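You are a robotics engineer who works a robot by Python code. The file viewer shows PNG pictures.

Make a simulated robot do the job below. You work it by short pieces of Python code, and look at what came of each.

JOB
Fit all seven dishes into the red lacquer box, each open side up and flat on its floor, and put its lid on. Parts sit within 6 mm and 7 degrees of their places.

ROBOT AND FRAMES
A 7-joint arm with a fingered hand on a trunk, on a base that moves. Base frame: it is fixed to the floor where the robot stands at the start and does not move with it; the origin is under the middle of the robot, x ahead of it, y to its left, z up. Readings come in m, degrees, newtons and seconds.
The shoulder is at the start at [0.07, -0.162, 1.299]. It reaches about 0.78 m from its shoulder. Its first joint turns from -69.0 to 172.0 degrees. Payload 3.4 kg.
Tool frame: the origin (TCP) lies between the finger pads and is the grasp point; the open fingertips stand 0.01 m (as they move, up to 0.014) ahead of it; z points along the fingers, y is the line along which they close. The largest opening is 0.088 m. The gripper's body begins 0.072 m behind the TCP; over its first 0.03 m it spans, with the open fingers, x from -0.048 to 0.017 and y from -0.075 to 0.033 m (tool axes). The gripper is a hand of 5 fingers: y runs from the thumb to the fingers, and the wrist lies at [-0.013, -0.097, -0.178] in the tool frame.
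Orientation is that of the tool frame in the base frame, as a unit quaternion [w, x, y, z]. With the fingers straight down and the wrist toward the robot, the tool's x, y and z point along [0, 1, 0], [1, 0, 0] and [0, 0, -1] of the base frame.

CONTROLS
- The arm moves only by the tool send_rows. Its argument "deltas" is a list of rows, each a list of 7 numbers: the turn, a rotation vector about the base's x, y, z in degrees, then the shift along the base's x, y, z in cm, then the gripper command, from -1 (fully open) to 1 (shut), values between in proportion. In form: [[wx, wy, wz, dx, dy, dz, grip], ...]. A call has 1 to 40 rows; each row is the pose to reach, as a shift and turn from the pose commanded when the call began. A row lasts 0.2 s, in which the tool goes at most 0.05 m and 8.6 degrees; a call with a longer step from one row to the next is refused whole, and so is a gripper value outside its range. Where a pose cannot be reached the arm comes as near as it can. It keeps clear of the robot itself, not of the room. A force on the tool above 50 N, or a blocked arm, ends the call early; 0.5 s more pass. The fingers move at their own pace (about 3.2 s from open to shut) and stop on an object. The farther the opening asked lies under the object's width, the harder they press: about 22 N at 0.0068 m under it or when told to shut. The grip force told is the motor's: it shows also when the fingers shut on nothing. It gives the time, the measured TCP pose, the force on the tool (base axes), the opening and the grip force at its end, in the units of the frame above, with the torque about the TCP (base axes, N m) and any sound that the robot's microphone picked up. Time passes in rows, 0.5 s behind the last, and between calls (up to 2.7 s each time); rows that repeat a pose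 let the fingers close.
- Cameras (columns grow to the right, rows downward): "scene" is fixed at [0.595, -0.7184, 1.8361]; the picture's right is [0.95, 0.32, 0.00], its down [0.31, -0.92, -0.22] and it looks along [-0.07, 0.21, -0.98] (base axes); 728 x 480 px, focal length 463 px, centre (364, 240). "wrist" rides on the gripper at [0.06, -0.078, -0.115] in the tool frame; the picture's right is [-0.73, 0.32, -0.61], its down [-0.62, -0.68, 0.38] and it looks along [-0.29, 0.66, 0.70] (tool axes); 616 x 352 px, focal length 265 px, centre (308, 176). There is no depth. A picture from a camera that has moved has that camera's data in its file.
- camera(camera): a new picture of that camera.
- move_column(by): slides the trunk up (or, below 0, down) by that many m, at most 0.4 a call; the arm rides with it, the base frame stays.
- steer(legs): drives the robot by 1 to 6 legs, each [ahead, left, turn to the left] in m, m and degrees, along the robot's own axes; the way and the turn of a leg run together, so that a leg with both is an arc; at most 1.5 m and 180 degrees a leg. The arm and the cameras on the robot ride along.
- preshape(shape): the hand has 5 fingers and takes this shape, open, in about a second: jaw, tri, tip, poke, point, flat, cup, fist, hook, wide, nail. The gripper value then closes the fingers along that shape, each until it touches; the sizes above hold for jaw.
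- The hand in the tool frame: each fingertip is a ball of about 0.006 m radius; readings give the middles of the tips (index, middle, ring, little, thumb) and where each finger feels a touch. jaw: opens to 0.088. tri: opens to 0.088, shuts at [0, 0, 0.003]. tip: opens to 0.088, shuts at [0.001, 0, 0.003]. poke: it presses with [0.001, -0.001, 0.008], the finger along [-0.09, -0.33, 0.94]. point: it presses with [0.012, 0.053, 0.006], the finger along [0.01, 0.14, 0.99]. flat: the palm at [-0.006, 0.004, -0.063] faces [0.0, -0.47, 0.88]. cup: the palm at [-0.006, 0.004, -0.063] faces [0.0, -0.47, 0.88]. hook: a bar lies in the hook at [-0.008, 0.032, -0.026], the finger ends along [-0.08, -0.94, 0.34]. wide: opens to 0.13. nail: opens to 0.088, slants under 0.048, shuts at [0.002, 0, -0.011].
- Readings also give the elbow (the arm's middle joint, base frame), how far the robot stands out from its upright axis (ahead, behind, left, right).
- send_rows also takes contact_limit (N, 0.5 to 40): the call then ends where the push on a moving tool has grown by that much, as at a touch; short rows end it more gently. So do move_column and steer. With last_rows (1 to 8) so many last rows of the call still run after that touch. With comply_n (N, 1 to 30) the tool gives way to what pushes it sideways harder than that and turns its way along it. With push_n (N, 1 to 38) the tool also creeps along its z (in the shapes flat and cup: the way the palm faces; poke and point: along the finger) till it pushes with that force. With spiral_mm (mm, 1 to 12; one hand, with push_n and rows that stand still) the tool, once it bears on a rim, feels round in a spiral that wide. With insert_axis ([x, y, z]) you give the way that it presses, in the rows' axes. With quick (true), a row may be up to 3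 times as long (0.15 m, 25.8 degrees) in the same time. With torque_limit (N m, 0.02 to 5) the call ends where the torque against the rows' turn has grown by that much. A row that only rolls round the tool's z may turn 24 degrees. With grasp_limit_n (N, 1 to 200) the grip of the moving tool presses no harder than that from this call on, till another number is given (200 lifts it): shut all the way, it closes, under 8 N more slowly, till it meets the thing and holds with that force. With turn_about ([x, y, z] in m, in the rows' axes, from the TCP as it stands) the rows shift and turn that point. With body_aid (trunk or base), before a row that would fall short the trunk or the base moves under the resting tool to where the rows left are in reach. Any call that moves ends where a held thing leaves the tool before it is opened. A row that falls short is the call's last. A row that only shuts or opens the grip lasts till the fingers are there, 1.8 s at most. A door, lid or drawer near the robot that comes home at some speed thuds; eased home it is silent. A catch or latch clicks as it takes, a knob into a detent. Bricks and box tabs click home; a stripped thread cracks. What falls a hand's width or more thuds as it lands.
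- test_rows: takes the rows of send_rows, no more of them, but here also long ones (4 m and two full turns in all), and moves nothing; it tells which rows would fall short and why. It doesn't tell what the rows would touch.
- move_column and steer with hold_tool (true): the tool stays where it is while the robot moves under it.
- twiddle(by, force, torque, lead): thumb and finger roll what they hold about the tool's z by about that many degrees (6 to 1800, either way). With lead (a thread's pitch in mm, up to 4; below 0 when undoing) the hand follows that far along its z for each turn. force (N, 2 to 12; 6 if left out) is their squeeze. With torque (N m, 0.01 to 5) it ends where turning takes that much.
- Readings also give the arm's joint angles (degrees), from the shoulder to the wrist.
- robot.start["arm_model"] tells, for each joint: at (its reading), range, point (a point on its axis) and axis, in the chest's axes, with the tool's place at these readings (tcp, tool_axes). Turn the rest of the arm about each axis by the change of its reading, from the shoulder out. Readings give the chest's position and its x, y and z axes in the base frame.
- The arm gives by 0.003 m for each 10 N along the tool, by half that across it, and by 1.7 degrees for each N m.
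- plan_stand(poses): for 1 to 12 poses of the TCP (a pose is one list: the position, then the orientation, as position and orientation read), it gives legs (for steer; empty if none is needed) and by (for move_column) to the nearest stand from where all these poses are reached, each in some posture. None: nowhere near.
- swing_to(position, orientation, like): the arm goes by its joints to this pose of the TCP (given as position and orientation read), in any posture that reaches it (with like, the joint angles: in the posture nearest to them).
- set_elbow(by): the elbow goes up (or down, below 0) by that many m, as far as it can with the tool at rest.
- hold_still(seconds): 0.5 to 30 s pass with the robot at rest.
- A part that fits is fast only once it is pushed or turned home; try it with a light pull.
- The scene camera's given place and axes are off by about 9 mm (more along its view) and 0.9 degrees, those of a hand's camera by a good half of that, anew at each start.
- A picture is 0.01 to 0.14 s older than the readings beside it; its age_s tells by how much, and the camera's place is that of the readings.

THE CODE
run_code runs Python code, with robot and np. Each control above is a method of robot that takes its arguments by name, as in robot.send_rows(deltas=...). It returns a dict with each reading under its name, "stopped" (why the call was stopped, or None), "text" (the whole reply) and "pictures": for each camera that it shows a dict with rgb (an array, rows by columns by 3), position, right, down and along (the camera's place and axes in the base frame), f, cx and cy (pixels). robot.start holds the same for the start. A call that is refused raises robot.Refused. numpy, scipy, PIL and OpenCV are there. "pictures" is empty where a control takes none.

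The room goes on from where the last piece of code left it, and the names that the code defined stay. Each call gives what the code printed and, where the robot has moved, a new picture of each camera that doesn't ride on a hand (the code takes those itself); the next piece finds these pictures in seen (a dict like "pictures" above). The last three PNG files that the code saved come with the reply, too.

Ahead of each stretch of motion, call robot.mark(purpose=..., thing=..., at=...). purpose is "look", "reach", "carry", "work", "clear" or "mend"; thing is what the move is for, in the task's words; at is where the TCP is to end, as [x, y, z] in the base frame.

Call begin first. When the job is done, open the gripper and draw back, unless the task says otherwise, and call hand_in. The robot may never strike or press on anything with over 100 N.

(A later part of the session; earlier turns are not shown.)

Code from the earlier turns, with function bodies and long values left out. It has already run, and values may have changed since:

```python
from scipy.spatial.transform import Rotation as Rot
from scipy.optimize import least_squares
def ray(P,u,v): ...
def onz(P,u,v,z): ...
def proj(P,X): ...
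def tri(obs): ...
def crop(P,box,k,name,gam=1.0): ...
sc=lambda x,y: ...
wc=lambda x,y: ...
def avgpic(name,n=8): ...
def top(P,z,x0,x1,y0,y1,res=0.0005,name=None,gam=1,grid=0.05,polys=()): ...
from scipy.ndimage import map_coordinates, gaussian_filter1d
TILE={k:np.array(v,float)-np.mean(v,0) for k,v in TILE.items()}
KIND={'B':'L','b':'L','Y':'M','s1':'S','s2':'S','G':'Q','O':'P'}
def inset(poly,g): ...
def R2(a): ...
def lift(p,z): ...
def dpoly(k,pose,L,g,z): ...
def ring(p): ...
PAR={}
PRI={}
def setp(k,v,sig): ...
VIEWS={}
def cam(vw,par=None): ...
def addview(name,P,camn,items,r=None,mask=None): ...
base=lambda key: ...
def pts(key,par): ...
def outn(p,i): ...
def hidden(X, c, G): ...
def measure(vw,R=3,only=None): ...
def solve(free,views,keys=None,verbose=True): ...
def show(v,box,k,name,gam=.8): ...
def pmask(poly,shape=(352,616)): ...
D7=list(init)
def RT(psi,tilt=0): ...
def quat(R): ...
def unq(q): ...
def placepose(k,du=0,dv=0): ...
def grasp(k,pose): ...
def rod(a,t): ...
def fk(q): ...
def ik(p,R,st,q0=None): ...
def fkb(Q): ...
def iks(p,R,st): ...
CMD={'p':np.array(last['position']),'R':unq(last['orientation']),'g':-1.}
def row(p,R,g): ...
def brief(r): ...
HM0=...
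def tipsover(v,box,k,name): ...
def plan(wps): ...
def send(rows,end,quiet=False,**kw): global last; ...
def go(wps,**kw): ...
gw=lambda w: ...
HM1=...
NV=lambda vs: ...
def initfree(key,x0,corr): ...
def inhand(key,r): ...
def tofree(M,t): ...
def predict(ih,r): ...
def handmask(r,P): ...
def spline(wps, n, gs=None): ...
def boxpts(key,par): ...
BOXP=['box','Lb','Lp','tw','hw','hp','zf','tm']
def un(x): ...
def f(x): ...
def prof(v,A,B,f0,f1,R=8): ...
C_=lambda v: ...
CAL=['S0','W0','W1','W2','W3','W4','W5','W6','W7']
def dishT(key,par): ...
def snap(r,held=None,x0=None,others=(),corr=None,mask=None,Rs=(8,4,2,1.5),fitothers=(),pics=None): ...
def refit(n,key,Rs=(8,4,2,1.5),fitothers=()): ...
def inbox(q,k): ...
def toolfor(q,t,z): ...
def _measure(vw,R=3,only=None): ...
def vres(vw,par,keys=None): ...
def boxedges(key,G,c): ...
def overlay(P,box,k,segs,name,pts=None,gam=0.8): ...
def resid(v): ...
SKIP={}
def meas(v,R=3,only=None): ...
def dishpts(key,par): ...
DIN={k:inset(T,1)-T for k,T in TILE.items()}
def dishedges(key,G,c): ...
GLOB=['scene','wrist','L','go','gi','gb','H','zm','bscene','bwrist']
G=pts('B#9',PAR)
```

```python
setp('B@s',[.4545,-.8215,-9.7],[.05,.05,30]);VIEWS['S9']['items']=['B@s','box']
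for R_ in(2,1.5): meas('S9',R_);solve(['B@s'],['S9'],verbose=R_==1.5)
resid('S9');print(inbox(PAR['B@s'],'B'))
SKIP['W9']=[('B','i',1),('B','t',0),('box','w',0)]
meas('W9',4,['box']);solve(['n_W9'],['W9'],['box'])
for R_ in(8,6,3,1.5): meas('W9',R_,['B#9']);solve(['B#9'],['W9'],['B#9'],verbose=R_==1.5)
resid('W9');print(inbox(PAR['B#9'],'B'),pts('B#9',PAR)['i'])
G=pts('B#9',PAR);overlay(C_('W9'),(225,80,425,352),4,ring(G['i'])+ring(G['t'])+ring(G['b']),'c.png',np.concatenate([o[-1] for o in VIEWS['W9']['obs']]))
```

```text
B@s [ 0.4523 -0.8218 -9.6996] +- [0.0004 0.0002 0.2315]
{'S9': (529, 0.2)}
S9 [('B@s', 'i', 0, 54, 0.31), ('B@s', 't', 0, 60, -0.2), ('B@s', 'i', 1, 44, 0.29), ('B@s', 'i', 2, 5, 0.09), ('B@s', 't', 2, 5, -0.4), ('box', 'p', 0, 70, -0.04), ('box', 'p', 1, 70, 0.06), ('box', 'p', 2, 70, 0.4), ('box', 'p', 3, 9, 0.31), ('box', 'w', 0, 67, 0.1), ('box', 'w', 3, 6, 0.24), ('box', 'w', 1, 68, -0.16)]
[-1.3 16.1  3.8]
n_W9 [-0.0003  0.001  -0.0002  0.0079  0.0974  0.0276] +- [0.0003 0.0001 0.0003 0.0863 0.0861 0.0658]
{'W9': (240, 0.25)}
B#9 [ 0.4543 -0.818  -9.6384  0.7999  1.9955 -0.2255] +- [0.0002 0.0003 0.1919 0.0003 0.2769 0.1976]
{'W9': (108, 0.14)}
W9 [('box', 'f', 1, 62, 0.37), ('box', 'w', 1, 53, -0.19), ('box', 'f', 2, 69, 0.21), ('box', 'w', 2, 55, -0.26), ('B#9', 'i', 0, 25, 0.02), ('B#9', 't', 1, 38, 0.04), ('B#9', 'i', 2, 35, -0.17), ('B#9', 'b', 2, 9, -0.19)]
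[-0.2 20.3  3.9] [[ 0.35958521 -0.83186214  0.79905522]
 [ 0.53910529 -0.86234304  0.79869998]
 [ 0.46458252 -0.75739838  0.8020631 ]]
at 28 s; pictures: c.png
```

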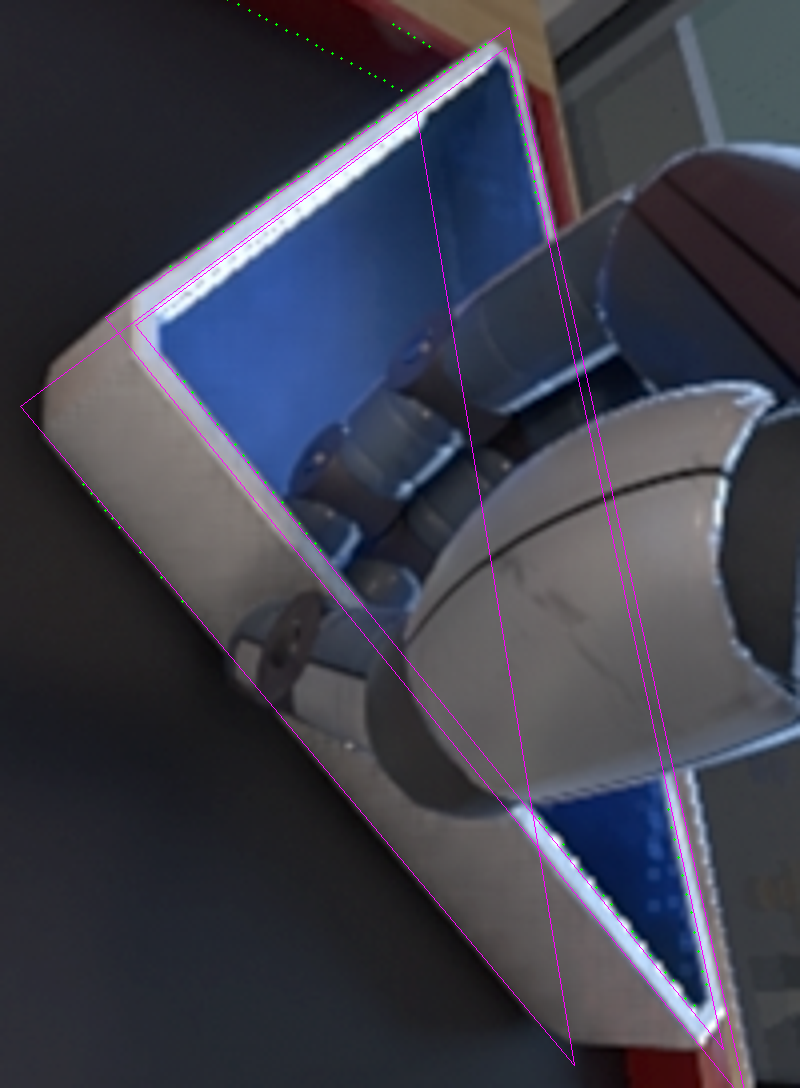

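```python
from scipy.sparse import lil_matrix
setp('ks',0,.03);setp('kw',0,.03);setp('fs',0,.01);setp('fw',0,.01)
def vres(vw,par,keys=None):
    P=cam(vw,par);GG={};out=[];bb=par['b'+vw['cam']][0];M=np.stack([P['right'],P['down'],P['along']],1);k1=par['k'+vw['cam'][0]][0]
    for key,rg,i,s,ty,q in vw['obs']:
        if keys and key not in keys: continue
        if key not in GG: GG[key]={k:(v-P['position'])@M for k,v in pts(key,par).items()}
        p=GG[key][rg];a,b=p[i],p[(i+1)%len(p)];l=np.array([a[1]*b[2]-a[2]*b[1],a[2]*b[0]-a[0]*b[2],a[0]*b[1]-a[1]*b[0]]);l/=np.hypot(l[0],l[1])
        q=q-[P['cx'],P['cy']]
        if k1: q=q*(1+k1*(q*q).sum(1)/P['f']**2)[:,None]
        out.append(s*(q@l[:2]+l[2]*P['f'])-bb*{'white':1,'wall':.7,'lum':.7,'dark':-.7,'red':0}[ty])
    return out
class Spy(dict):
    def __getitem__(s,k): s.used.add(k);return dict.__getitem__(s,k)
def solve(free,views,keys=None,verbose=True,its=8):
    sz=[len(PAR[k]) for k in free];ix=np.r_[0,np.cumsum(sz)];sg=np.concatenate([PRI[k][1] for k in free]);m0=np.concatenate([PRI[k][0] for k in free]);N=len(sg)
    for it in range(3):
        x=(np.concatenate([PAR[k] for k in free])-m0)/sg;Js=[];Rs=[];Ws=[]
        for v in views:
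            sp=Spy(PAR);sp.used=set();L=vres(VIEWS[v],sp,keys)
            if not L: continue
            r0=np.concatenate(L);J=np.zeros((len(r0),N))
            for i,k in enumerate(free):
                if k not in sp.used: continue
                for j in range(sz[i]):
                    par=dict(PAR);par[k]=PAR[k].copy();par[k][j]+=sg[ix[i]+j]*1e-4;J[:,ix[i]+j]=(np.concatenate(vres(VIEWS[v],par,keys))-r0)/1e-4
            Js.append(J);Rs.append(r0);Ws.append(np.concatenate([np.full(len(l),1/.2**2/(len(l)+12)) for l in L]))
        J=np.vstack(Js);r0=np.concatenate(Rs);w0=np.concatenate(Ws);d=np.zeros(N)
        for c in ([4,2,1,.7] if it==0 else [])+[.5]*4:
            w=w0/(1+((r0+J@d)/c)**2);A=J.T@(J*w[:,None])+np.eye(N);d=-np.linalg.solve(A,J.T@(w*r0)+x)
        x=m0+(x+d)*sg
        for i,k in enumerate(free): PAR[k]=x[ix[i]:ix[i+1]]
    if verbose:
        sd=np.sqrt(np.diag(np.linalg.inv(A)))*sg
        for i,k in enumerate(free):
            if verbose==2 or k[:2]!='n_' or len(views)<3: print(k,PAR[k].round(4),'+-',sd[ix[i]:ix[i+1]].round(4))
        print({v:(len(r_),round(float(np.median(abs(r_))),2)) for v in views for r_ in [np.concatenate(vres(VIEWS[v],PAR,keys)+[[0]])]},'cost',round(float((w0*.25*np.log1p(((r0+J@d)/.5)**2)).sum()+(((x-m0)/sg)**2).sum()),1))
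VIEWS['S9']['items']=['B#9','box'];VIEWS['S9']['obs']=[(('B#9' if o[0]=='B@s' else o[0]),*o[1:]) for o in VIEWS['S9']['obs']]
for v in('S4','S5'): meas(v,1.5)
CAL=['S0','W0','W1','W2','W3','W4','S4','W5','S5','W6','W7','W9','S9'];FREE=D7+['B#1','B#2','B#9']
solve(FREE+GLOB+BOXP+NV(CAL),CAL,verbose=2);resid('W9');resid('S9');print(inbox(PAR['B#9'],'B'))
keep={k:v.copy() for k,v in PAR.items()}
solve(FREE+GLOB+BOXP+NV(CAL)+['fs','fw','ks','kw'],CAL);resid('W9');resid('S9');print(inbox(PAR['B#9'],'B'))
```

```text
B [  0.5271  -0.4548 -12.2488] +- [0.0007 0.0006 0.1374]
b [  0.59    -0.2748 169.2991] +- [0.0008 0.0008 0.1713]
Y [  0.559   -0.1668 168.7903] +- [0.001  0.0009 0.3511]
s1 [   0.6601   -0.4715 -106.5361] +- [0.0007 0.0007 0.256 ]
s2 [   0.7155   -0.2807 -109.2962] +- [0.001  0.0009 0.7195]
G [  0.7393  -0.1469 -11.2758] +- [0.0011 0.0011 0.928 ]
O [  0.5958  -0.0609 -14.3418] +- [0.0012 0.0012 0.404 ]
B#1 [  0.5147  -0.4808 -26.6658   0.8244  18.1798   5.8333] +- [0.0007 0.0007 0.1982 0.0037 0.4525 0.2889]
B#2 [  0.5053  -0.5038 -35.8903   0.8335  22.6745   4.0902] +- [0.0007 0.0007 0.2243 0.0036 0.4128 0.3091]
B#9 [ 0.4545 -0.8191 -9.53    0.7999  1.2514 -0.0824] +- [0.0007 0.0007 0.2413 0.0036 0.3855 0.279 ]
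scene [-0.0002  0.0021  0.0054 -0.2174  0.7577  0.3837] +- [0.0035 0.0031 0.0037 0.1611 0.1923 0.0885]
wrist [ 0.0028 -0.0004  0.0044  0.5033 -0.1807 -0.4367] +- [0.0023 0.0016 0.0026 0.0875 0.0948 0.0875]
L [0.202] +- [0.0008]
go [0.0011] +- [0.0002]
gi [0.0042] +- [0.0002]
gb [0.002] +- [0.0002]
H [0.0297] +- [0.0003]
zm [0.769] +- [0.0036]
bscene [-0.1574] +- [0.0415]
bwrist [-0.377] +- [0.0555]
box [  0.4671  -0.7711 -13.3582] +- [0.0007 0.0007 0.1178]
Lb [0.2027] +- [0.0005]
Lp [0.2251] +- [0.0007]
tw [0.002] +- [0.0001]
hw [0.0148] +- [0.0002]
hp [0.0057] +- [0.0017]
zf [0.7687] +- [0.0037]
tm [0.0068] +- [0.0009]
n_W0 [-0.0002 -0.0001  0.     -0.0285  0.0383 -0.0339] +- [0.0004 0.0004 0.0004 0.0753 0.0699 0.0713]
n_W1 [ 0.0003  0.0002 -0.      0.0168 -0.0261  0.0102] +- [0.0004 0.0004 0.0004 0.0723 0.0728 0.0653]
n_W2 [ 0.0003 -0.0003 -0.0001  0.015  -0.0451 -0.0293] +- [0.0003 0.0003 0.0003 0.0872 0.0786 0.064 ]
n_W3 [-0.0006 -0.0001  0.0003 -0.0148  0.0083  0.0058] +- [0.0003 0.0003 0.0003 0.0809 0.0779 0.0655]
n_W4 [ 0.0003  0.0006 -0.0007  0.0601  0.1198  0.0987] +- [0.0003 0.0003 0.0003 0.0959 0.0862 0.0865]
n_W5 [ 0.0002 -0.0003  0.0006 -0.0885 -0.1041 -0.0288] +- [0.0003 0.0003 0.0003 0.0871 0.085  0.0831]
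n_W6 [-0.      0.0001 -0.0001  0.0326  0.0035  0.0071] +- [0.0004 0.0003 0.0004 0.0851 0.084  0.0785]
n_W7 [ 0.0002 -0.0007  0.0001 -0.0504 -0.0634 -0.0151] +- [0.0003 0.0003 0.0004 0.0913 0.0888 0.0749]
n_W9 [-0.0004  0.0005 -0.0001  0.046   0.0644  0.0286] +- [0.0003 0.0003 0.0003 0.0903 0.092  0.0788]
{'S0': (1602, 0.13), 'W0': (372, 0.12), 'W1': (539, 0.11), 'W2': (423, 0.14), 'W3': (295, 0.14), 'W4': (255, 0.12), 'S4': (222, 0.16), 'W5': (240, 0.13), 'S5': (227, 0.1), 'W6': (307, 0.12), 'W7': (385, 0.16), 'W9': (347, 0.1), 'S9': (529, 0.13)} cost 202.6
W9 [('box', 'f', 1, 62, 0.14), ('box', 'w', 1, 53, 0.04), ('box', 'f', 2, 69, 0.0), ('box', 'w', 2, 55, -0.11), ('B#9', 'i', 0, 25, 0.05), ('B#9', 't', 1, 38, -0.17), ('B#9', 'i', 2, 35, -0.07), ('B#9', 'b', 2, 9, -0.39)]
S9 [('B#9', 'i', 0, 54, 0.43), ('B#9', 't', 0, 60, -0.35), ('B#9', 'i', 1, 44, -0.11), ('B#9', 'i', 2, 5, -0.2), ('B#9', 't', 2, 5, -0.13), ('box', 'p', 0, 70, 0.12), ('box', 'p', 1, 70, 0.06), ('box', 'p', 2, 70, -0.01), ('box', 'p', 3, 9, 0.11), ('box', 'w', 0, 67, 0.08), ('box', 'w', 3, 6, 0.49), ('box', 'w', 1, 68, 0.16)]
[-1.1 17.7  3.8]
B [  0.5273  -0.4546 -12.2632] +- [0.0007 0.0007 0.1395]
b [  0.5902  -0.2746 169.2874] +- [0.0009 0.0008 0.173 ]
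Y [  0.5592  -0.1667 168.7788] +- [0.001  0.0009 0.3545]
s1 [   0.6603   -0.4714 -106.5565] +- [0.0008 0.0007 0.2578]
s2 [   0.7157   -0.2806 -109.303 ] +- [0.001  0.001  0.7204]
G [  0.7394  -0.1469 -11.2859] +- [0.0012 0.0011 0.9289]
O [  0.5959  -0.061  -14.3233] +- [0.0013 0.0012 0.408 ]
B#1 [  0.5148  -0.4806 -26.6665   0.8244  18.138    5.8445] +- [0.0008 0.0008 0.1986 0.0037 0.4572 0.2909]
B#2 [  0.5055  -0.5036 -35.892    0.8334  22.6131   4.1136] +- [0.0008 0.0008 0.2248 0.0037 0.4194 0.315 ]
B#9 [ 0.4546 -0.8189 -9.5363  0.7998  1.25   -0.0857] +- [0.0008 0.0008 0.241  0.0037 0.3869 0.2785]
scene [-0.0002  0.0021  0.0049 -0.2134  0.7654  0.3909] +- [0.0036 0.0035 0.0079 0.1752 0.1945 0.0896]
wrist [ 0.0026 -0.0004  0.0041  0.5301 -0.1878 -0.4235] +- [0.0023 0.0016 0.0027 0.1001 0.0994 0.0895]
L [0.2019] +- [0.0009]
go [0.0011] +- [0.0002]
gi [0.0042] +- [0.0002]
gb [0.002] +- [0.0002]
H [0.0297] +- [0.0003]
zm [0.769] +- [0.0037]
bscene [-0.1551] +- [0.0416]
bwrist [-0.3727] +- [0.0558]
box [  0.4672  -0.7708 -13.3698] +- [0.0007 0.0008 0.1217]
Lb [0.2026] +- [0.0006]
Lp [0.225] +- [0.0007]
tw [0.002] +- [0.0001]
hw [0.0148] +- [0.0002]
hp [0.0058] +- [0.0017]
zf [0.7687] +- [0.0037]
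tm [0.007] +- [0.0009]
fs [0.0003] +- [0.0073]
fw [0.0018] +- [0.0028]
ks [-0.0045] +- [0.0105]
kw [-0.0004] +- [0.0019]
{'S0': (1602, 0.12), 'W0': (372, 0.12), 'W1': (539, 0.11), 'W2': (423, 0.14), 'W3': (295, 0.14), 'W4': (255, 0.13), 'S4': (222, 0.15), 'W5': (240, 0.12), 'S5': (227, 0.1), 'W6': (307, 0.11), 'W7': (385, 0.16), 'W9': (347, 0.1), 'S9': (529, 0.14)} cost 202.1
W9 [('box', 'f', 1, 62, 0.14), ('box', 'w', 1, 53, 0.04), ('box', 'f', 2, 69, -0.01), ('box', 'w', 2, 55, -0.1), ('B#9', 'i', 0, 25, 0.06), ('B#9', 't', 1, 38, -0.15), ('B#9', 'i', 2, 35, -0.07), ('B#9', 'b', 2, 9, -0.37)]
S9 [('B#9', 'i', 0, 54, 0.42), ('B#9', 't', 0, 60, -0.32), ('B#9', 'i', 1, 44, -0.1), ('B#9', 'i', 2, 5, -0.21), ('B#9', 't', 2, 5, -0.12), ('box', 'p', 0, 70, 0.13), ('box', 'p', 1, 70, 0.05), ('box', 'p', 2, 70, 0.01), ('box', 'p', 3, 9, 0.1), ('box', 'w', 0, 67, 0.07), ('box', 'w', 3, 6, 0.5), ('box', 'w', 1, 68, 0.16)]
[-1.2 17.6  3.8]
at 28 s; pictures: none, as the robot has not moved
```

```python
PAR.update(keep);setp('ft',.0005,.002)
q=PAR['B#9'];tg=placepose('B',.0003,-.001);p_,R_=toolfor(q,tg,.7905)
robot.mark(purpose='carry',thing='large blue triangular dish',at=[*map(float,p_)])
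rows,end=plan([(CMD['p']+(p_-CMD['p'])*.75,R_,1,3),(p_,R_,1,3)]);print(robot.test_rows(deltas=rows)['text'])
r=send(rows,end,quiet=True,contact_limit=4)
SKIP['W10']=[('B','i',1),('B','t',0),('box','w',0)]
key=snap(r,'B',[*tg,.799,0,0],others=['box']);print(inbox(PAR[key],'B'));resid('W10');resid('S10')
```

```text
every row is in reach
fingertips at the last pose, as now bent (base frame): [[0.435, -0.799, 0.789], [0.424, -0.808, 0.787], [0.411, -0.815, 0.792], [0.406, -0.828, 0.801], [0.423, -0.794, 0.788]]
{'stopped': None, 'position': [0.429, -0.7991, 0.7896], 'force': [-1.0, 0.8, -1.3], 'moment': [0.0, 0.04, 0.0], 'grip_width': 0.0016, 'grip_force': 22.3, 'joint angles': [14.5, 65.2, -67.0, 37.8, -36.5, 4.2, 153.1]} ['touch: [[0.0058, 0.0018, 0.0009], [-0.009, -0.0023, 0.0016], [-0.0217, -0.0042, -0.0021], -, [-0.0008, -0.0034, 0.0017]]']
err mm [ 0.8 -0.  -0.9] deg [ 0.26 -0.02 -0.19]
B#10 [  0.4516  -0.8366 -12.6171   0.7992  -0.1176   0.1121] +- [0.0003 0.0003 0.2314 0.0004 0.3753 0.276 ]
n_W10 [-0.0005  0.0002 -0.0002  0.0696  0.0496  0.0495] +- [0.0003 0.0002 0.0003 0.0863 0.0881 0.0835]
{'W10': (262, 0.13), 'S10': (438, 0.14)} cost 15.9
[ 0.1 -0.   0.7]
W10 [('B#10', 'i', 0, 25, 0.04), ('B#10', 't', 1, 39, -0.15), ('B#10', 'i', 2, 42, -0.06), ('B#10', 'b', 2, 8, -0.62), ('box', 'f', 1, 70, 0.15), ('box', 'w', 1, 70, 0.08), ('box', 'f', 2, 7, -0.17)]
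S10 [('B#10', 'i', 0, 49, 0.4), ('B#10', 't', 0, 55, -0.25), ('B#10', 'i', 1, 45, -0.03), ('B#10', 'i', 2, 5, -0.0), ('B#10', 't', 2, 4, -0.07), ('box', 'p', 0, 70, 0.13), ('box', 'p', 1, 70, 0.05), ('box', 'p', 2, 70, -0.01), ('box', 'w', 1, 69, 0.15)]
at 29 s; pictures: scene, a.png, b.png
```

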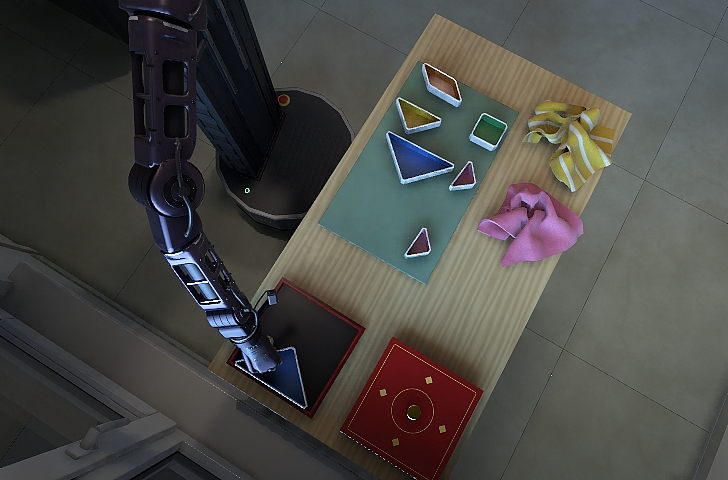

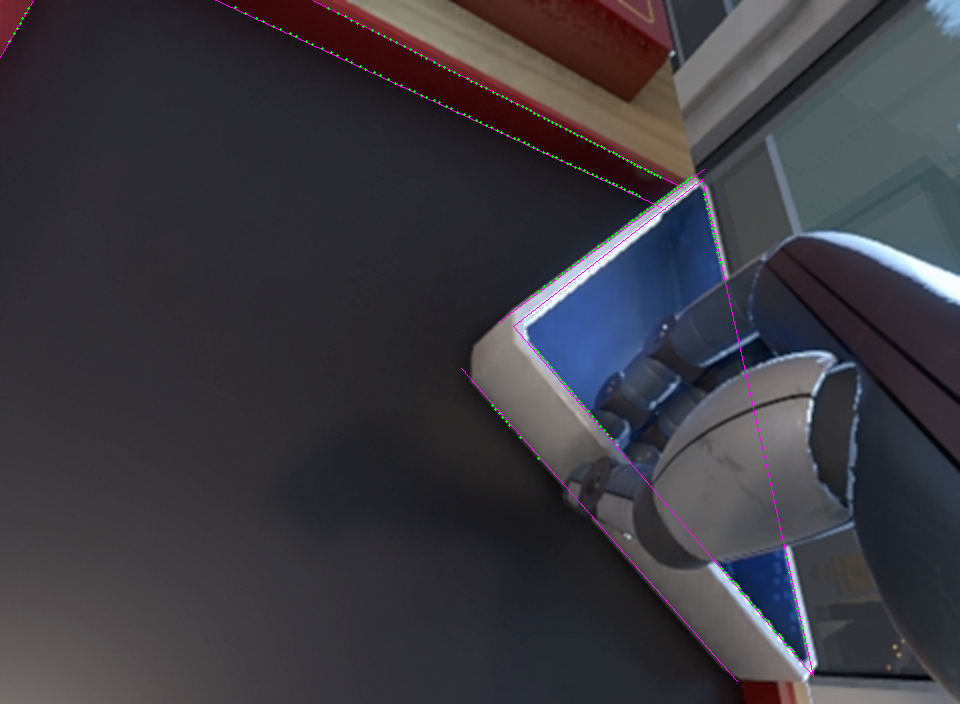

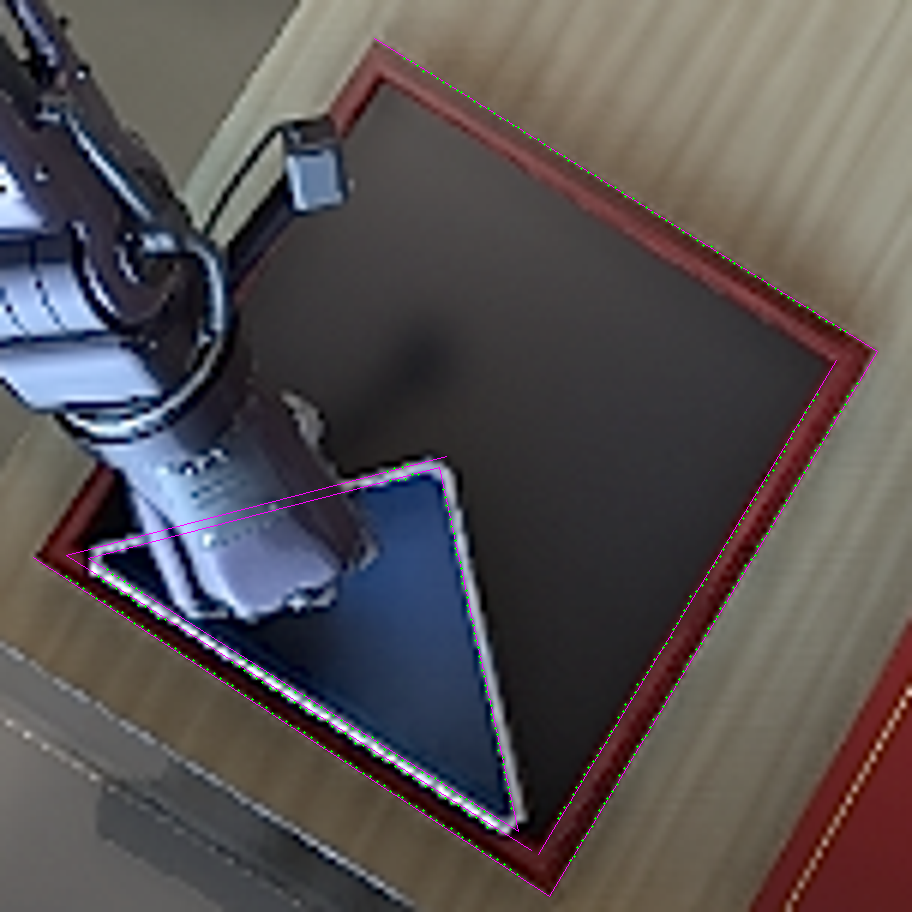

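```python
def bx(du,dv,dz=0): return np.r_[R2(PAR['box'][2])@[du,dv],dz]
r=go([(CMD['p']+bx(.0003,-.002),Rot.from_euler('z',-.5,degrees=True)*CMD['R'],1,3)],contact_limit=3,quiet=True)
robot.mark(purpose='clear',thing='large blue triangular dish',at=[*map(float,CMD['p'][:2]),.84])
p0=CMD['p'].copy()
r=go([(p0,None,gw(.02),1),(p0,None,gw(.02),1),(p0+[0,0,.025],None,gw(.02),2),(p0+[.01,.03,.055],None,gw(.03),2)],quiet=True)
zr=PAR['zm'][0]+PAR['H'][0]
def local(k,X): return ((np.array(X)[:2]-PAR[k][:2])@R2(PAR[k][2])*1000).round(1)
print([local('b',onz(C_('W2'),x/4,20+y/4,zr)) for x,y in[(204,626),(207,680)]],[local('B',onz(C_('W2'),x/4,20+y/4,zr)) for x,y in[(748,742),(753,785),(1058,373),(1082,383)]],TILE['L']*50.5)
setp('B@',placepose('B',.0003,-.0015),[.02,.02,10])
snap(r,others=['B@','box'],mask=HM1|HM0,fitothers=['B@'],Rs=(4,2,1.5));print(inbox(PAR['B@'],'B'));resid('W11');resid('S11')
```

```text
{'stopped': None, 'position': [0.4291, -0.7999, 0.7887], 'force': [0.6, 3.1, 0.5], 'moment': [0.01, 0.02, -0.03], 'grip_width': 0.0016, 'grip_force': 22.2, 'joint angles': [14.7, 64.6, -66.6, 36.3, -36.4, 5.0, 152.9]} ['touch: [[0.0053, 0.0022, 0.0011], [-0.0089, -0.0016, 0.0024], [-0.0207, -0.0036, -0.0019], -, [-0.0012, -0.0028, 0.0019]]']
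err mm [ 1.   1.2 -1.8] deg [ 0.41 -0.08 -0.15]
{'stopped': None, 'position': [0.4375, -0.7705, 0.8448], 'force': [-0.3, 0.1, 0.5], 'moment': [0.0, 0.0, -0.02], 'grip_width': 0.029, 'grip_force': 0.1, 'joint angles': [49.2, 80.3, -114.0, 67.2, -3.5, -11.5, 136.9]} []
err mm [-0.6  0.6 -0.7] deg [ 0.09 -0.21 -0.15]
[array([-3.8, 61.8]), array([ 4. , 61.7])] [array([ 4.5, 61.2]), array([-3.1, 61.5]), array([ 90.3, -25.3]), array([ 88.3, -31.8])] [[-101.          -33.66666667]
 [ 101.          -33.66666667]
 [   0.           67.33333333]]
B@ [  0.4514  -0.8385 -13.469 ] +- [0.0003 0.0002 0.2117]
n_W11 [ 0.0008 -0.0003  0.0006 -0.0404 -0.1493  0.0266] +- [0.0003 0.0002 0.0003 0.0886 0.0849 0.0812]
{'W11': (211, 0.14), 'S11': (467, 0.14)} cost 19.8
[ 0.3 -1.9 -0.1]
W11 [('B@', 'i', 1, 36, -0.04), ('B@', 'i', 2, 14, -0.05), ('box', 'f', 1, 66, -0.17), ('box', 'w', 1, 59, -0.16), ('box', 'f', 2, 35, 0.05)]
S11 [('B@', 'i', 0, 64, 0.15), ('B@', 't', 0, 65, -0.02), ('B@', 'i', 1, 45, 0.3), ('B@', 'i', 2, 9, 0.05), ('B@', 't', 2, 9, -0.26), ('box', 'p', 0, 58, 0.13), ('box', 'p', 1, 70, 0.05), ('box', 'p', 2, 59, -0.01), ('box', 'p', 3, 11, 0.1), ('box', 'w', 3, 7, 0.28), ('box', 'w', 1, 69, 0.21)]
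at 33 s; pictures: scene, a.png, b.png
```

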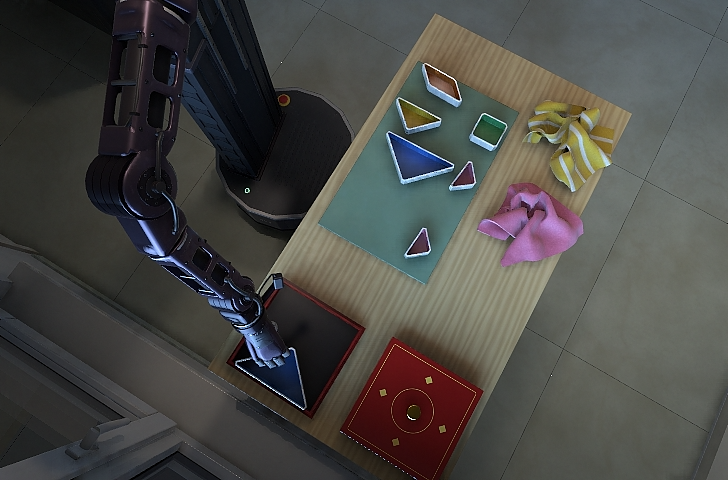

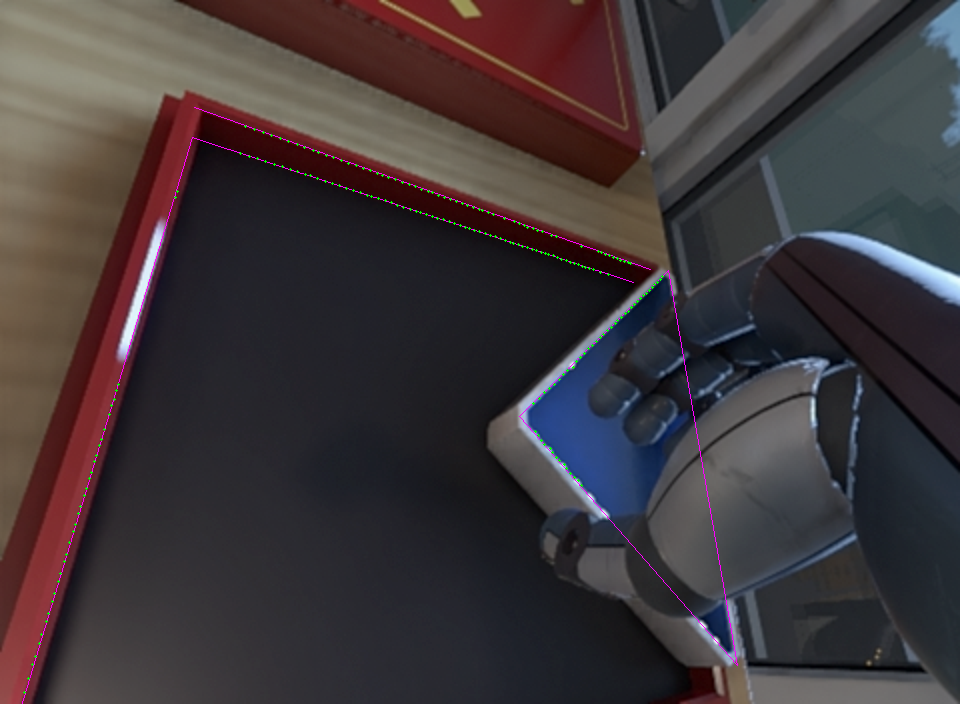

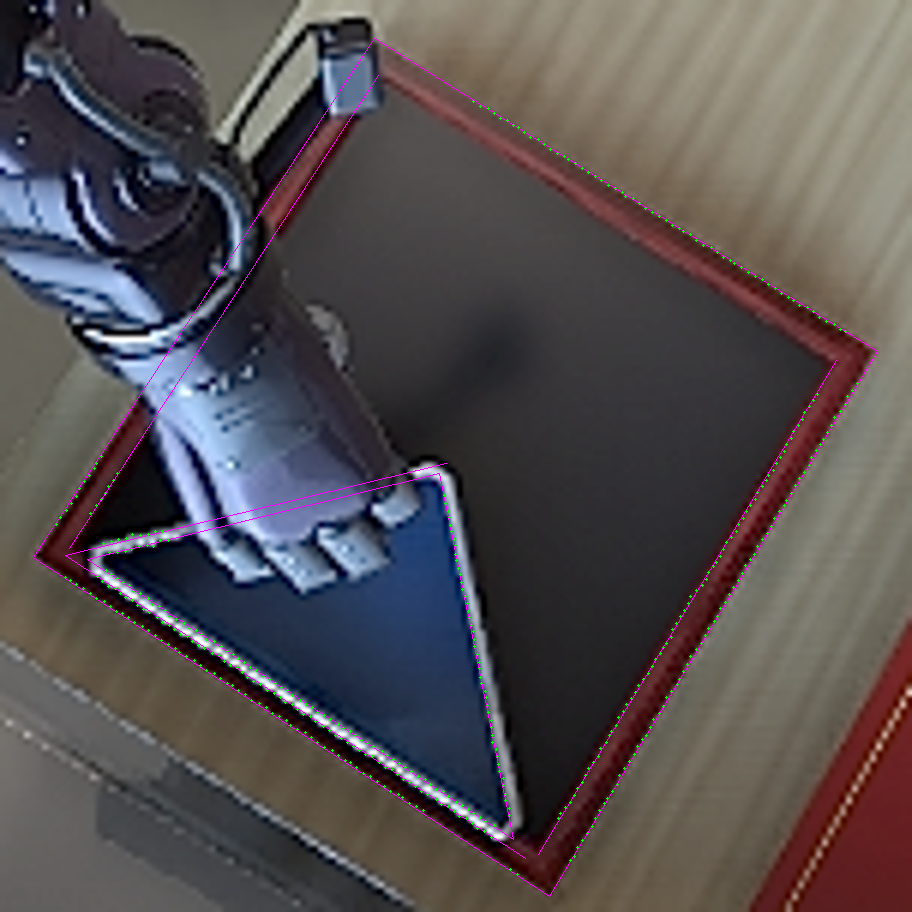

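```python
def world(k,x,y,q=None): q=PAR[k] if q is None else q;return q[:2]+R2(q[2])@[x,y]
g=world('b',0,.0145);a=PAR['b'][2]-90
robot.mark(purpose='reach',thing='second large blue triangular dish',at=[*map(float,g),.79])
rows,end=spline([(.5,[.52,-.52,.87],RT(20)),(1,[*g,.825],RT(a))],22,[(1,-1)])
rows=[r_[:6]+[-1] for r_ in rows]
t=robot.test_rows(deltas=rows)['text'];print(t,np.abs(np.diff(np.array(rows),axis=0)).max(0))
if t.startswith('every'):
    r=robot.preshape(shape='wide');print(r['fingertips'],r['grip_width']);CMD['g']=-1
    rows,end=spline([(.5,[.52,-.52,.87],RT(20)),(1,[*g,.825],RT(a))],22,[(1,-.72)])
    r=send(rows,end)
    snap(r,others=['b','Y','O'],mask=HM0|pmask([(290,120),(345,90),(400,110),(330,200)]),Rs=(5,2,1.5))
```

```text
every row is in reach
fingertips at the last pose, as now bent (base frame): [[0.586, -0.268, 0.82], [0.6, -0.27, 0.821], [0.614, -0.273, 0.824], [0.627, -0.274, 0.835], [0.583, -0.31, 0.822]] [0.         0.         7.88773477 0.98862096 3.03429193 0.61194591 0.        ]
[[0.0051, 0.0687, -0.0115], [-0.0085, 0.0672, -0.0088], [-0.0235, 0.0674, -0.0108], [-0.0398, 0.0629, -0.0277], [-0.0016, -0.0702, -0.0119]] 0.1275
clock: 39.0
position: [0.5882, -0.2885, 0.824]
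orientation: [-0.002, 0.095, 0.995, 0.001]
force: [0.5, 0.3, 0.4]
moment: [-0.01, 0.03, 0.04]
grip_width: 0.1121
grip_force: 0.1
shape: wide
fingertips: [[0.0049, 0.0608, -0.0051], [-0.0092, 0.0622, -0.0041], [-0.0229, 0.0628, -0.0074], [-0.0358, 0.0581, -0.0239], [-0.0006, -0.0624, -0.0058]]
joint angles: [72.5, 35.3, -129.5, 73.5, -20.4, 21.4, 80.6]
elbow: [0.4458, -0.4786, 1.2079]
joints allow a turn about the tool's z of: [200.0, -80.0]
trunk travel left (down, up): [-0.79, 0.15]
robot x, y, heading: [0.1325, -0.153, -0.2]
stands out: [0.514, 0.261, 0.261, 0.4]
chest position: [0.1318, -0.1569, 1.3045]
chest axes: [[1.0, -0.0042, -0.0009], [0.0042, 1.0, 0.0017], [0.0009, -0.0017, 1.0]]
err mm [ 0.9  0.5 -1. ] deg [ 0.14  0.22 -0.21]
n_W12 [-0.0007 -0.0004  0.0001  0.0229  0.0111  0.0371] +- [0.0001 0.0002 0.0003 0.0578 0.0822 0.0652]
{'W12': (467, 0.17), 'S12': (353, 0.11)} cost 22.4
at 39 s; pictures: scene, a.png, b.png
```

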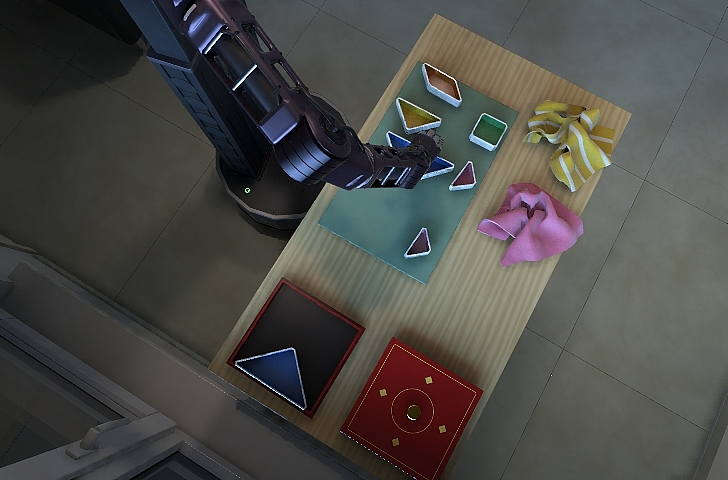

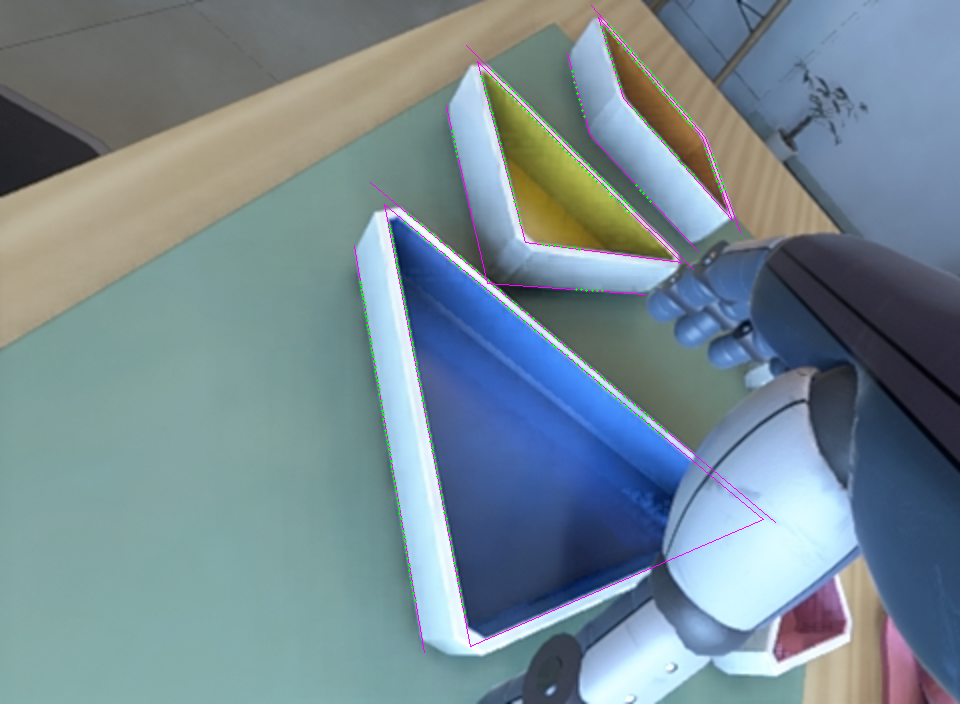

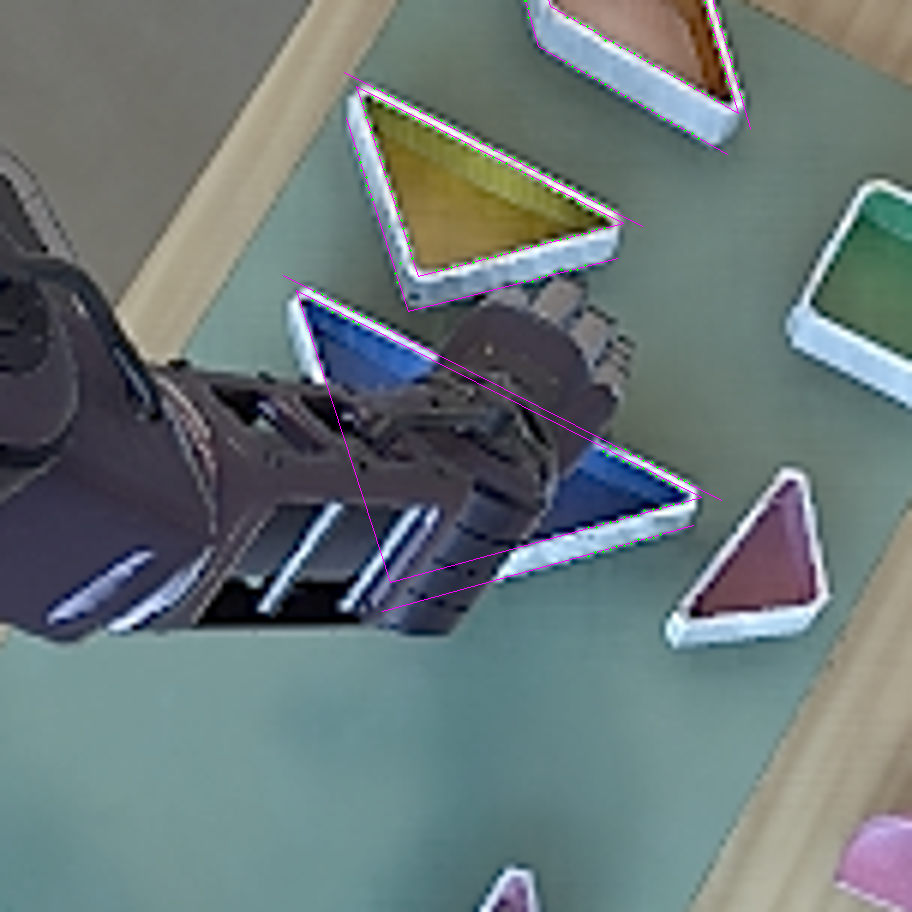

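```python
CAL+=['W12','W10','S10','W11','S11'];FREE+=['B#10','B@'];GLOB.append('ft')
solve(FREE+GLOB+BOXP+NV(CAL),CAL)
def tipfit(v,idx):
    vw=VIEWS[v];par=dict(PAR);par['n_'+v]=np.zeros(6);P=cam(vw,par);r=vw['r'];R=unq(r['orientation']);out=[]
    for i in idx:
        t=R.apply(r['fingertips'][i])+r['position'];c=proj(P,t);rad=.006*P['f']/np.linalg.norm(t-P['position']);Q=[]
        for an in np.radians(np.arange(70,200,10)):
            d=np.array([np.cos(an),np.sin(an)]);ss=np.arange(rad-4,rad+4,.25);g=c+ss[:,None]*d
            F=map_coordinates(P['f32'].mean(-1),[g[:,1]-.5,g[:,0]-.5],order=1);Q.append(c+d*ss[np.argmax(gaussian_filter1d(F,2,order=1))])
        so=least_squares(lambda x:np.linalg.norm(np.array(Q)-c-x[:2],axis=1)-x[2],[0,0,rad],loss='cauchy',f_scale=.3)
        print(v,i,'shift px',so.x[:2].round(2),'r',round(so.x[2],1),round(rad,1),'px per mm down',(proj(P,t-[0,0,.001])-c).round(2))
tipfit('W2',[0,1,2]);tipfit('W1',[0,1,2])
```

```text
B [  0.5273  -0.4545 -12.299 ] +- [0.0003 0.0003 0.1178]
b [  0.5904  -0.2744 169.204 ] +- [0.0003 0.0003 0.1283]
Y [  0.5596  -0.1662 168.7671] +- [0.0004 0.0004 0.2614]
s1 [   0.6604   -0.4714 -106.5937] +- [0.0004 0.0004 0.2504]
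s2 [   0.716    -0.2804 -109.3631] +- [0.0005 0.0006 0.718 ]
G [  0.74    -0.1464 -11.341 ] +- [0.0006 0.0006 0.9254]
O [  0.5962  -0.0601 -14.4629] +- [0.0006 0.0007 0.3207]
B#1 [  0.5148  -0.4806 -26.6984   0.8242  18.1693   5.8356] +- [0.0004 0.0004 0.188  0.0036 0.4439 0.2776]
B#2 [  0.5054  -0.5036 -35.9148   0.8333  22.7022   4.08  ] +- [0.0004 0.0004 0.2164 0.0036 0.4133 0.2941]
B#9 [ 0.4545 -0.8187 -9.5848  0.7999  1.3916 -0.0915] +- [0.0005 0.0005 0.2284 0.0036 0.3705 0.2688]
B#10 [  0.4515  -0.8362 -12.6607   0.7992   0.0654   0.0953] +- [0.0005 0.0005 0.2341 0.0036 0.3863 0.2836]
B@ [  0.4512  -0.8378 -13.4732] +- [0.0005 0.0006 0.2518]
scene [-0.0022  0.004   0.0062 -0.1052  0.8742  0.428 ] +- [0.0033 0.0028 0.0036 0.1441 0.1761 0.0673]
wrist [ 0.0026 -0.0006  0.0042  0.4872 -0.1891 -0.392 ] +- [0.0022 0.0014 0.0025 0.0694 0.0676 0.0722]
L [0.2023] +- [0.0008]
go [0.0011] +- [0.0002]
gi [0.0042] +- [0.0002]
gb [0.002] +- [0.0002]
H [0.0297] +- [0.0003]
zm [0.7687] +- [0.0036]
bscene [-0.1474] +- [0.0394]
bwrist [-0.3789] +- [0.0524]
ft [0.0009] +- [0.0009]
box [  0.4672  -0.7705 -13.4416] +- [0.0005 0.0004 0.0897]
Lb [0.2023] +- [0.0004]
Lp [0.2246] +- [0.0005]
tw [0.002] +- [0.0001]
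hw [0.0148] +- [0.0002]
hp [0.0059] +- [0.0015]
zf [0.7688] +- [0.0036]
tm [0.0068] +- [0.0008]
{'S0': (1602, 0.13), 'W0': (372, 0.13), 'W1': (539, 0.11), 'W2': (423, 0.14), 'W3': (295, 0.13), 'W4': (255, 0.13), 'S4': (222, 0.16), 'W5': (240, 0.13), 'S5': (227, 0.11), 'W6': (307, 0.1), 'W7': (385, 0.16), 'W9': (347, 0.11), 'S9': (529, 0.13), 'W12': (467, 0.13), 'W10': (262, 0.13), 'S10': (438, 0.12), 'W11': (211, 0.12), 'S11': (467, 0.12)} cost 245.1
W2 0 shift px [1.07 1.45] r 8.3 8.9 px per mm down [-0.94  0.61]
W2 1 shift px [0.97 1.57] r 8.4 8.6 px per mm down [-0.97  0.54]
W2 2 shift px [1.84 2.16] r 7.7 8.4 px per mm down [-1.01  0.5 ]
W1 0 shift px [ 0.89 -0.28] r 7.8 8.9 px per mm down [-0.94  0.6 ]
W1 1 shift px [-0.02  0.41] r 6.9 8.7 px per mm down [-0.97  0.54]
W1 2 shift px [0.33 0.39] r 5.9 8.5 px per mm down [-1.02  0.49]
at 39 s; pictures: none, as the robot has not moved
```

```python
g=world('b',0,.0145);a=PAR['b'][2]-90
r=go([([*g,.806],RT(a),-.68,2),([*g,.791],None,-.64,3),([*g,.791],None,-.64,1),([*g,.791],None,-.2,1),([*g,.791],None,-.2,2)],grasp_limit_n=13)
print(((unq(r['orientation']).apply(r['fingertips'])+r['position'])[:,:2]-PAR['b'][:2])@R2(PAR['b'][2])*1000)
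HMW=HM0|pmask([(305,150),(345,115),(400,110),(330,200)])
key=snap(r,'b',[*PAR['b'],.7984,0,0],others=['Y','O'],mask=HMW,Rs=(6,3,1.5))
```

```text
clock: 42.0
position: [0.5879, -0.2891, 0.7911]
orientation: [0.0, 0.095, 0.996, 0.003]
force: [-0.9, -0.7, 2.4]
mean force: [0.2, -0.18, 1.34]
moment: [0.14, -0.02, -0.01]
grip_width: 0.0936
grip_force: 13.4
shape: wide
fingertips: [[0.0048, 0.052, 0.0005], [-0.0093, 0.0491, 0.0028], [-0.0232, 0.0502, 0.0009], [-0.0357, 0.0433, -0.0122], [0.0008, -0.052, -0.0004]]
touch: [[0.0042, 0.0462, -0.0059], [-0.0094, 0.0466, 0.0037], [-0.0227, 0.0462, -0.0021], -, [0.0008, -0.0474, -0.0065]]
joint angles: [65.5, 32.8, -125.0, 65.0, -19.6, 23.8, 76.2]
elbow: [0.4408, -0.4654, 1.1736]
joints allow a turn about the tool's z of: [210.0, -50.0]
trunk travel left (down, up): [-0.79, 0.15]
robot x, y, heading: [0.1325, -0.153, -0.2]
stands out: [0.513, 0.261, 0.261, 0.386]
chest position: [0.1314, -0.1568, 1.3045]
chest axes: [[1.0, -0.0042, -0.0005], [0.0042, 1.0, 0.0016], [0.0005, -0.0016, 1.0]]
err mm [ 0.2 -0.5  0.1] deg [ 0.34 -0.03 -0.1 ]
[[  4.42289507 -37.08196433]
 [ -9.67068316 -34.17094473]
 [-23.57366039 -35.23512247]
 [-36.0687969  -28.23504633]
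 [  0.60573357  66.9284324 ]]
b#13 [  0.5903  -0.2746 168.4473   0.7987  -0.0284  -0.1136] +- [0.0005 0.0007 0.4912 0.0011 0.7974 0.6376]
n_W13 [-0.0007  0.0003  0.0005  0.0969  0.0037  0.0867] +- [0.0003 0.0003 0.0003 0.0633 0.0814 0.0836]
{'W13': (445, 0.13), 'S13': (384, 0.11)} cost 23.8
at 42 s; pictures: scene, a.png, b.png
```

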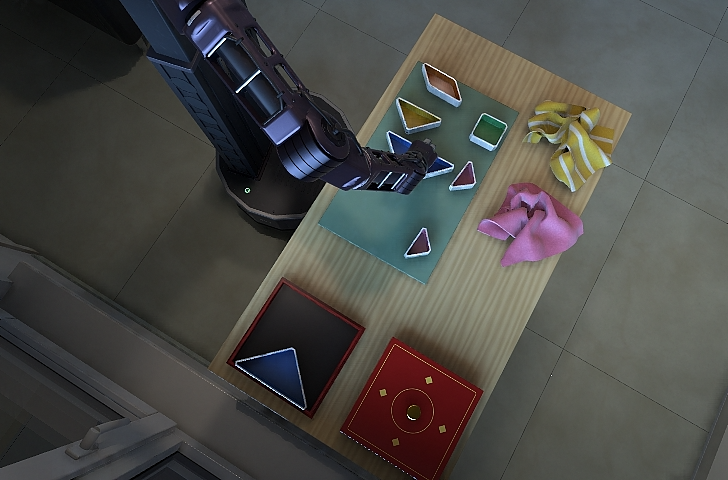

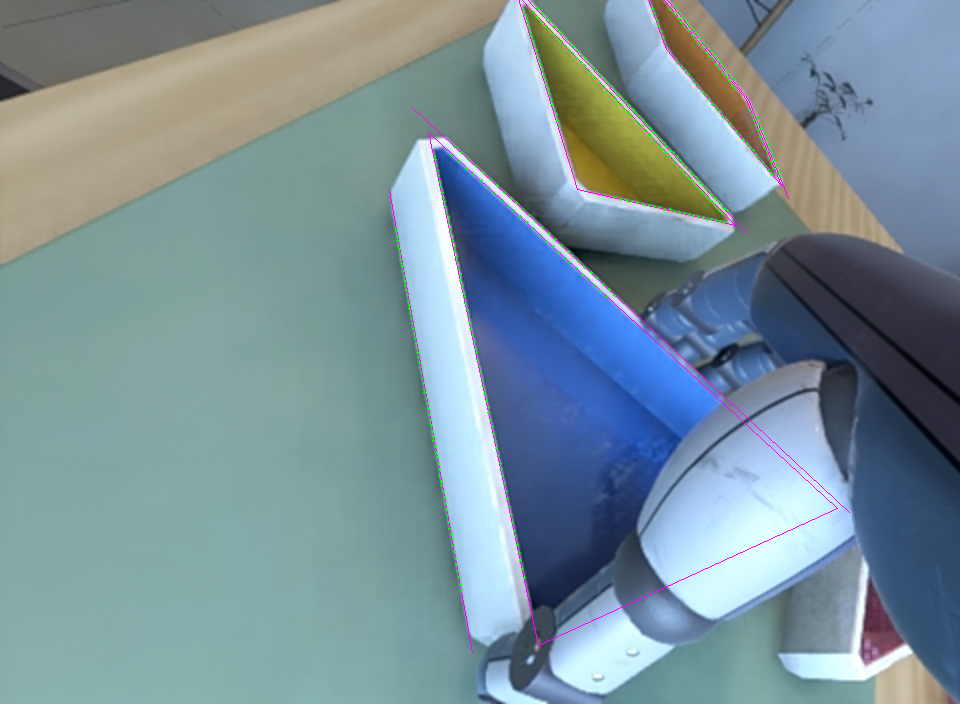

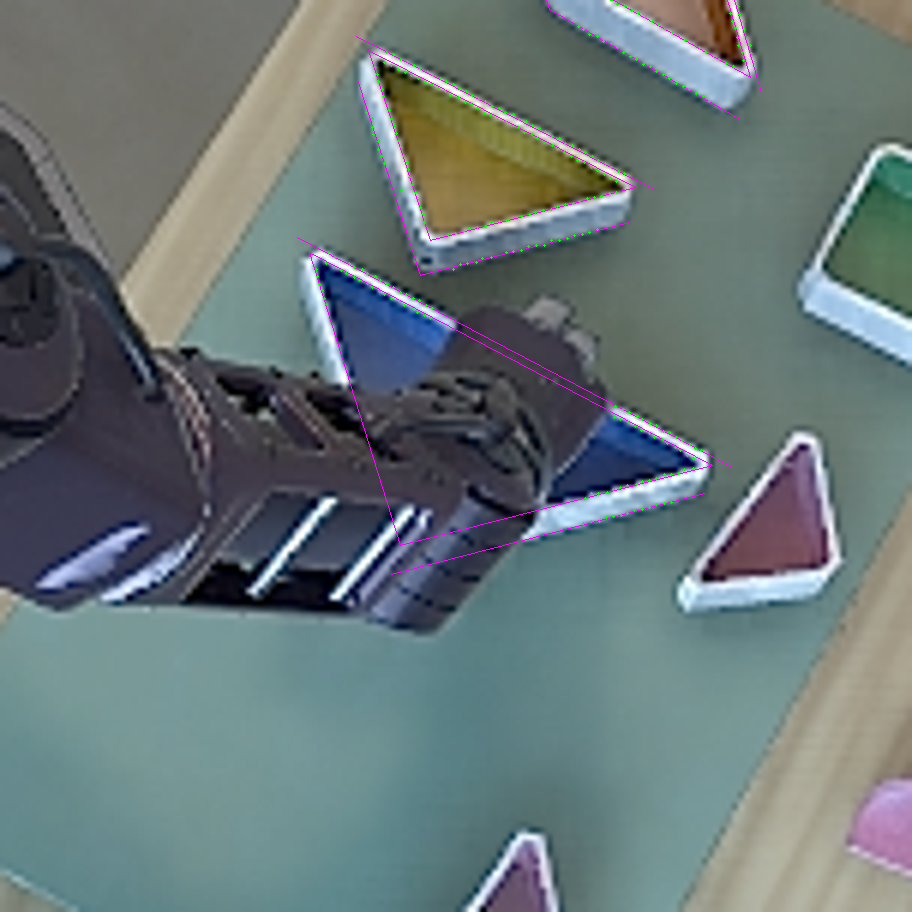

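```python
ih=inhand(key,r);tg=placepose('b',-.001,.003);pt,Rt=toolfor(PAR[key],tg,.832)
robot.mark(purpose='carry',thing='second large blue triangular dish',at=[*map(float,pt[:2]),.792])
r=go([([*g,.797],None,None,2),([*g,.833],None,None,4)],quiet=True)
key=snap(r,'b',predict(ih,r),others=['Y','O'],mask=HMW,Rs=(8,4,1.5));print(predict(ih,r).round(4),r['fingertips'])
```

```text
{'stopped': None, 'position': [0.5867, -0.2888, 0.833], 'force': [-0.2, 0.6, -2.6], 'moment': [-0.05, 0.02, -0.02], 'grip_width': 0.0925, 'grip_force': 13.2, 'joint angles': [74.7, 35.8, -131.2, 76.1, -20.7, 20.1, 81.8]} ['touch: [[0.006, 0.0458, -0.0044], [-0.0093, 0.0459, 0.0031], [-0.023, 0.047, -0.0016], -, [-0.0001, -0.0481, -0.0067]]']
err mm [-1.  -0.2  0. ] deg [ 0.    0.   -0.11]
b#14 [  0.5907  -0.2752 169.9805   0.8391  -1.0087  -1.6917] +- [0.0005 0.0007 0.4996 0.0012 0.8081 0.672 ]
n_W14 [-0.0003 -0.0001 -0.      0.0073  0.0176  0.0314] +- [0.0003 0.0003 0.0003 0.0674 0.0894 0.0801]
{'W14': (360, 0.1), 'S14': (372, 0.13)} cost 17.4
[  0.5891  -0.2743 168.4368   0.8405  -0.3704  -0.0809] [[0.0048, 0.052, 0.0005], [-0.0093, 0.0491, 0.0028], [-0.0215, 0.0506, -0.0006], [-0.0368, 0.0423, -0.014], [-0.0003, -0.052, -0.0003]]
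at 44 s; pictures: scene, a.png, b.png
```

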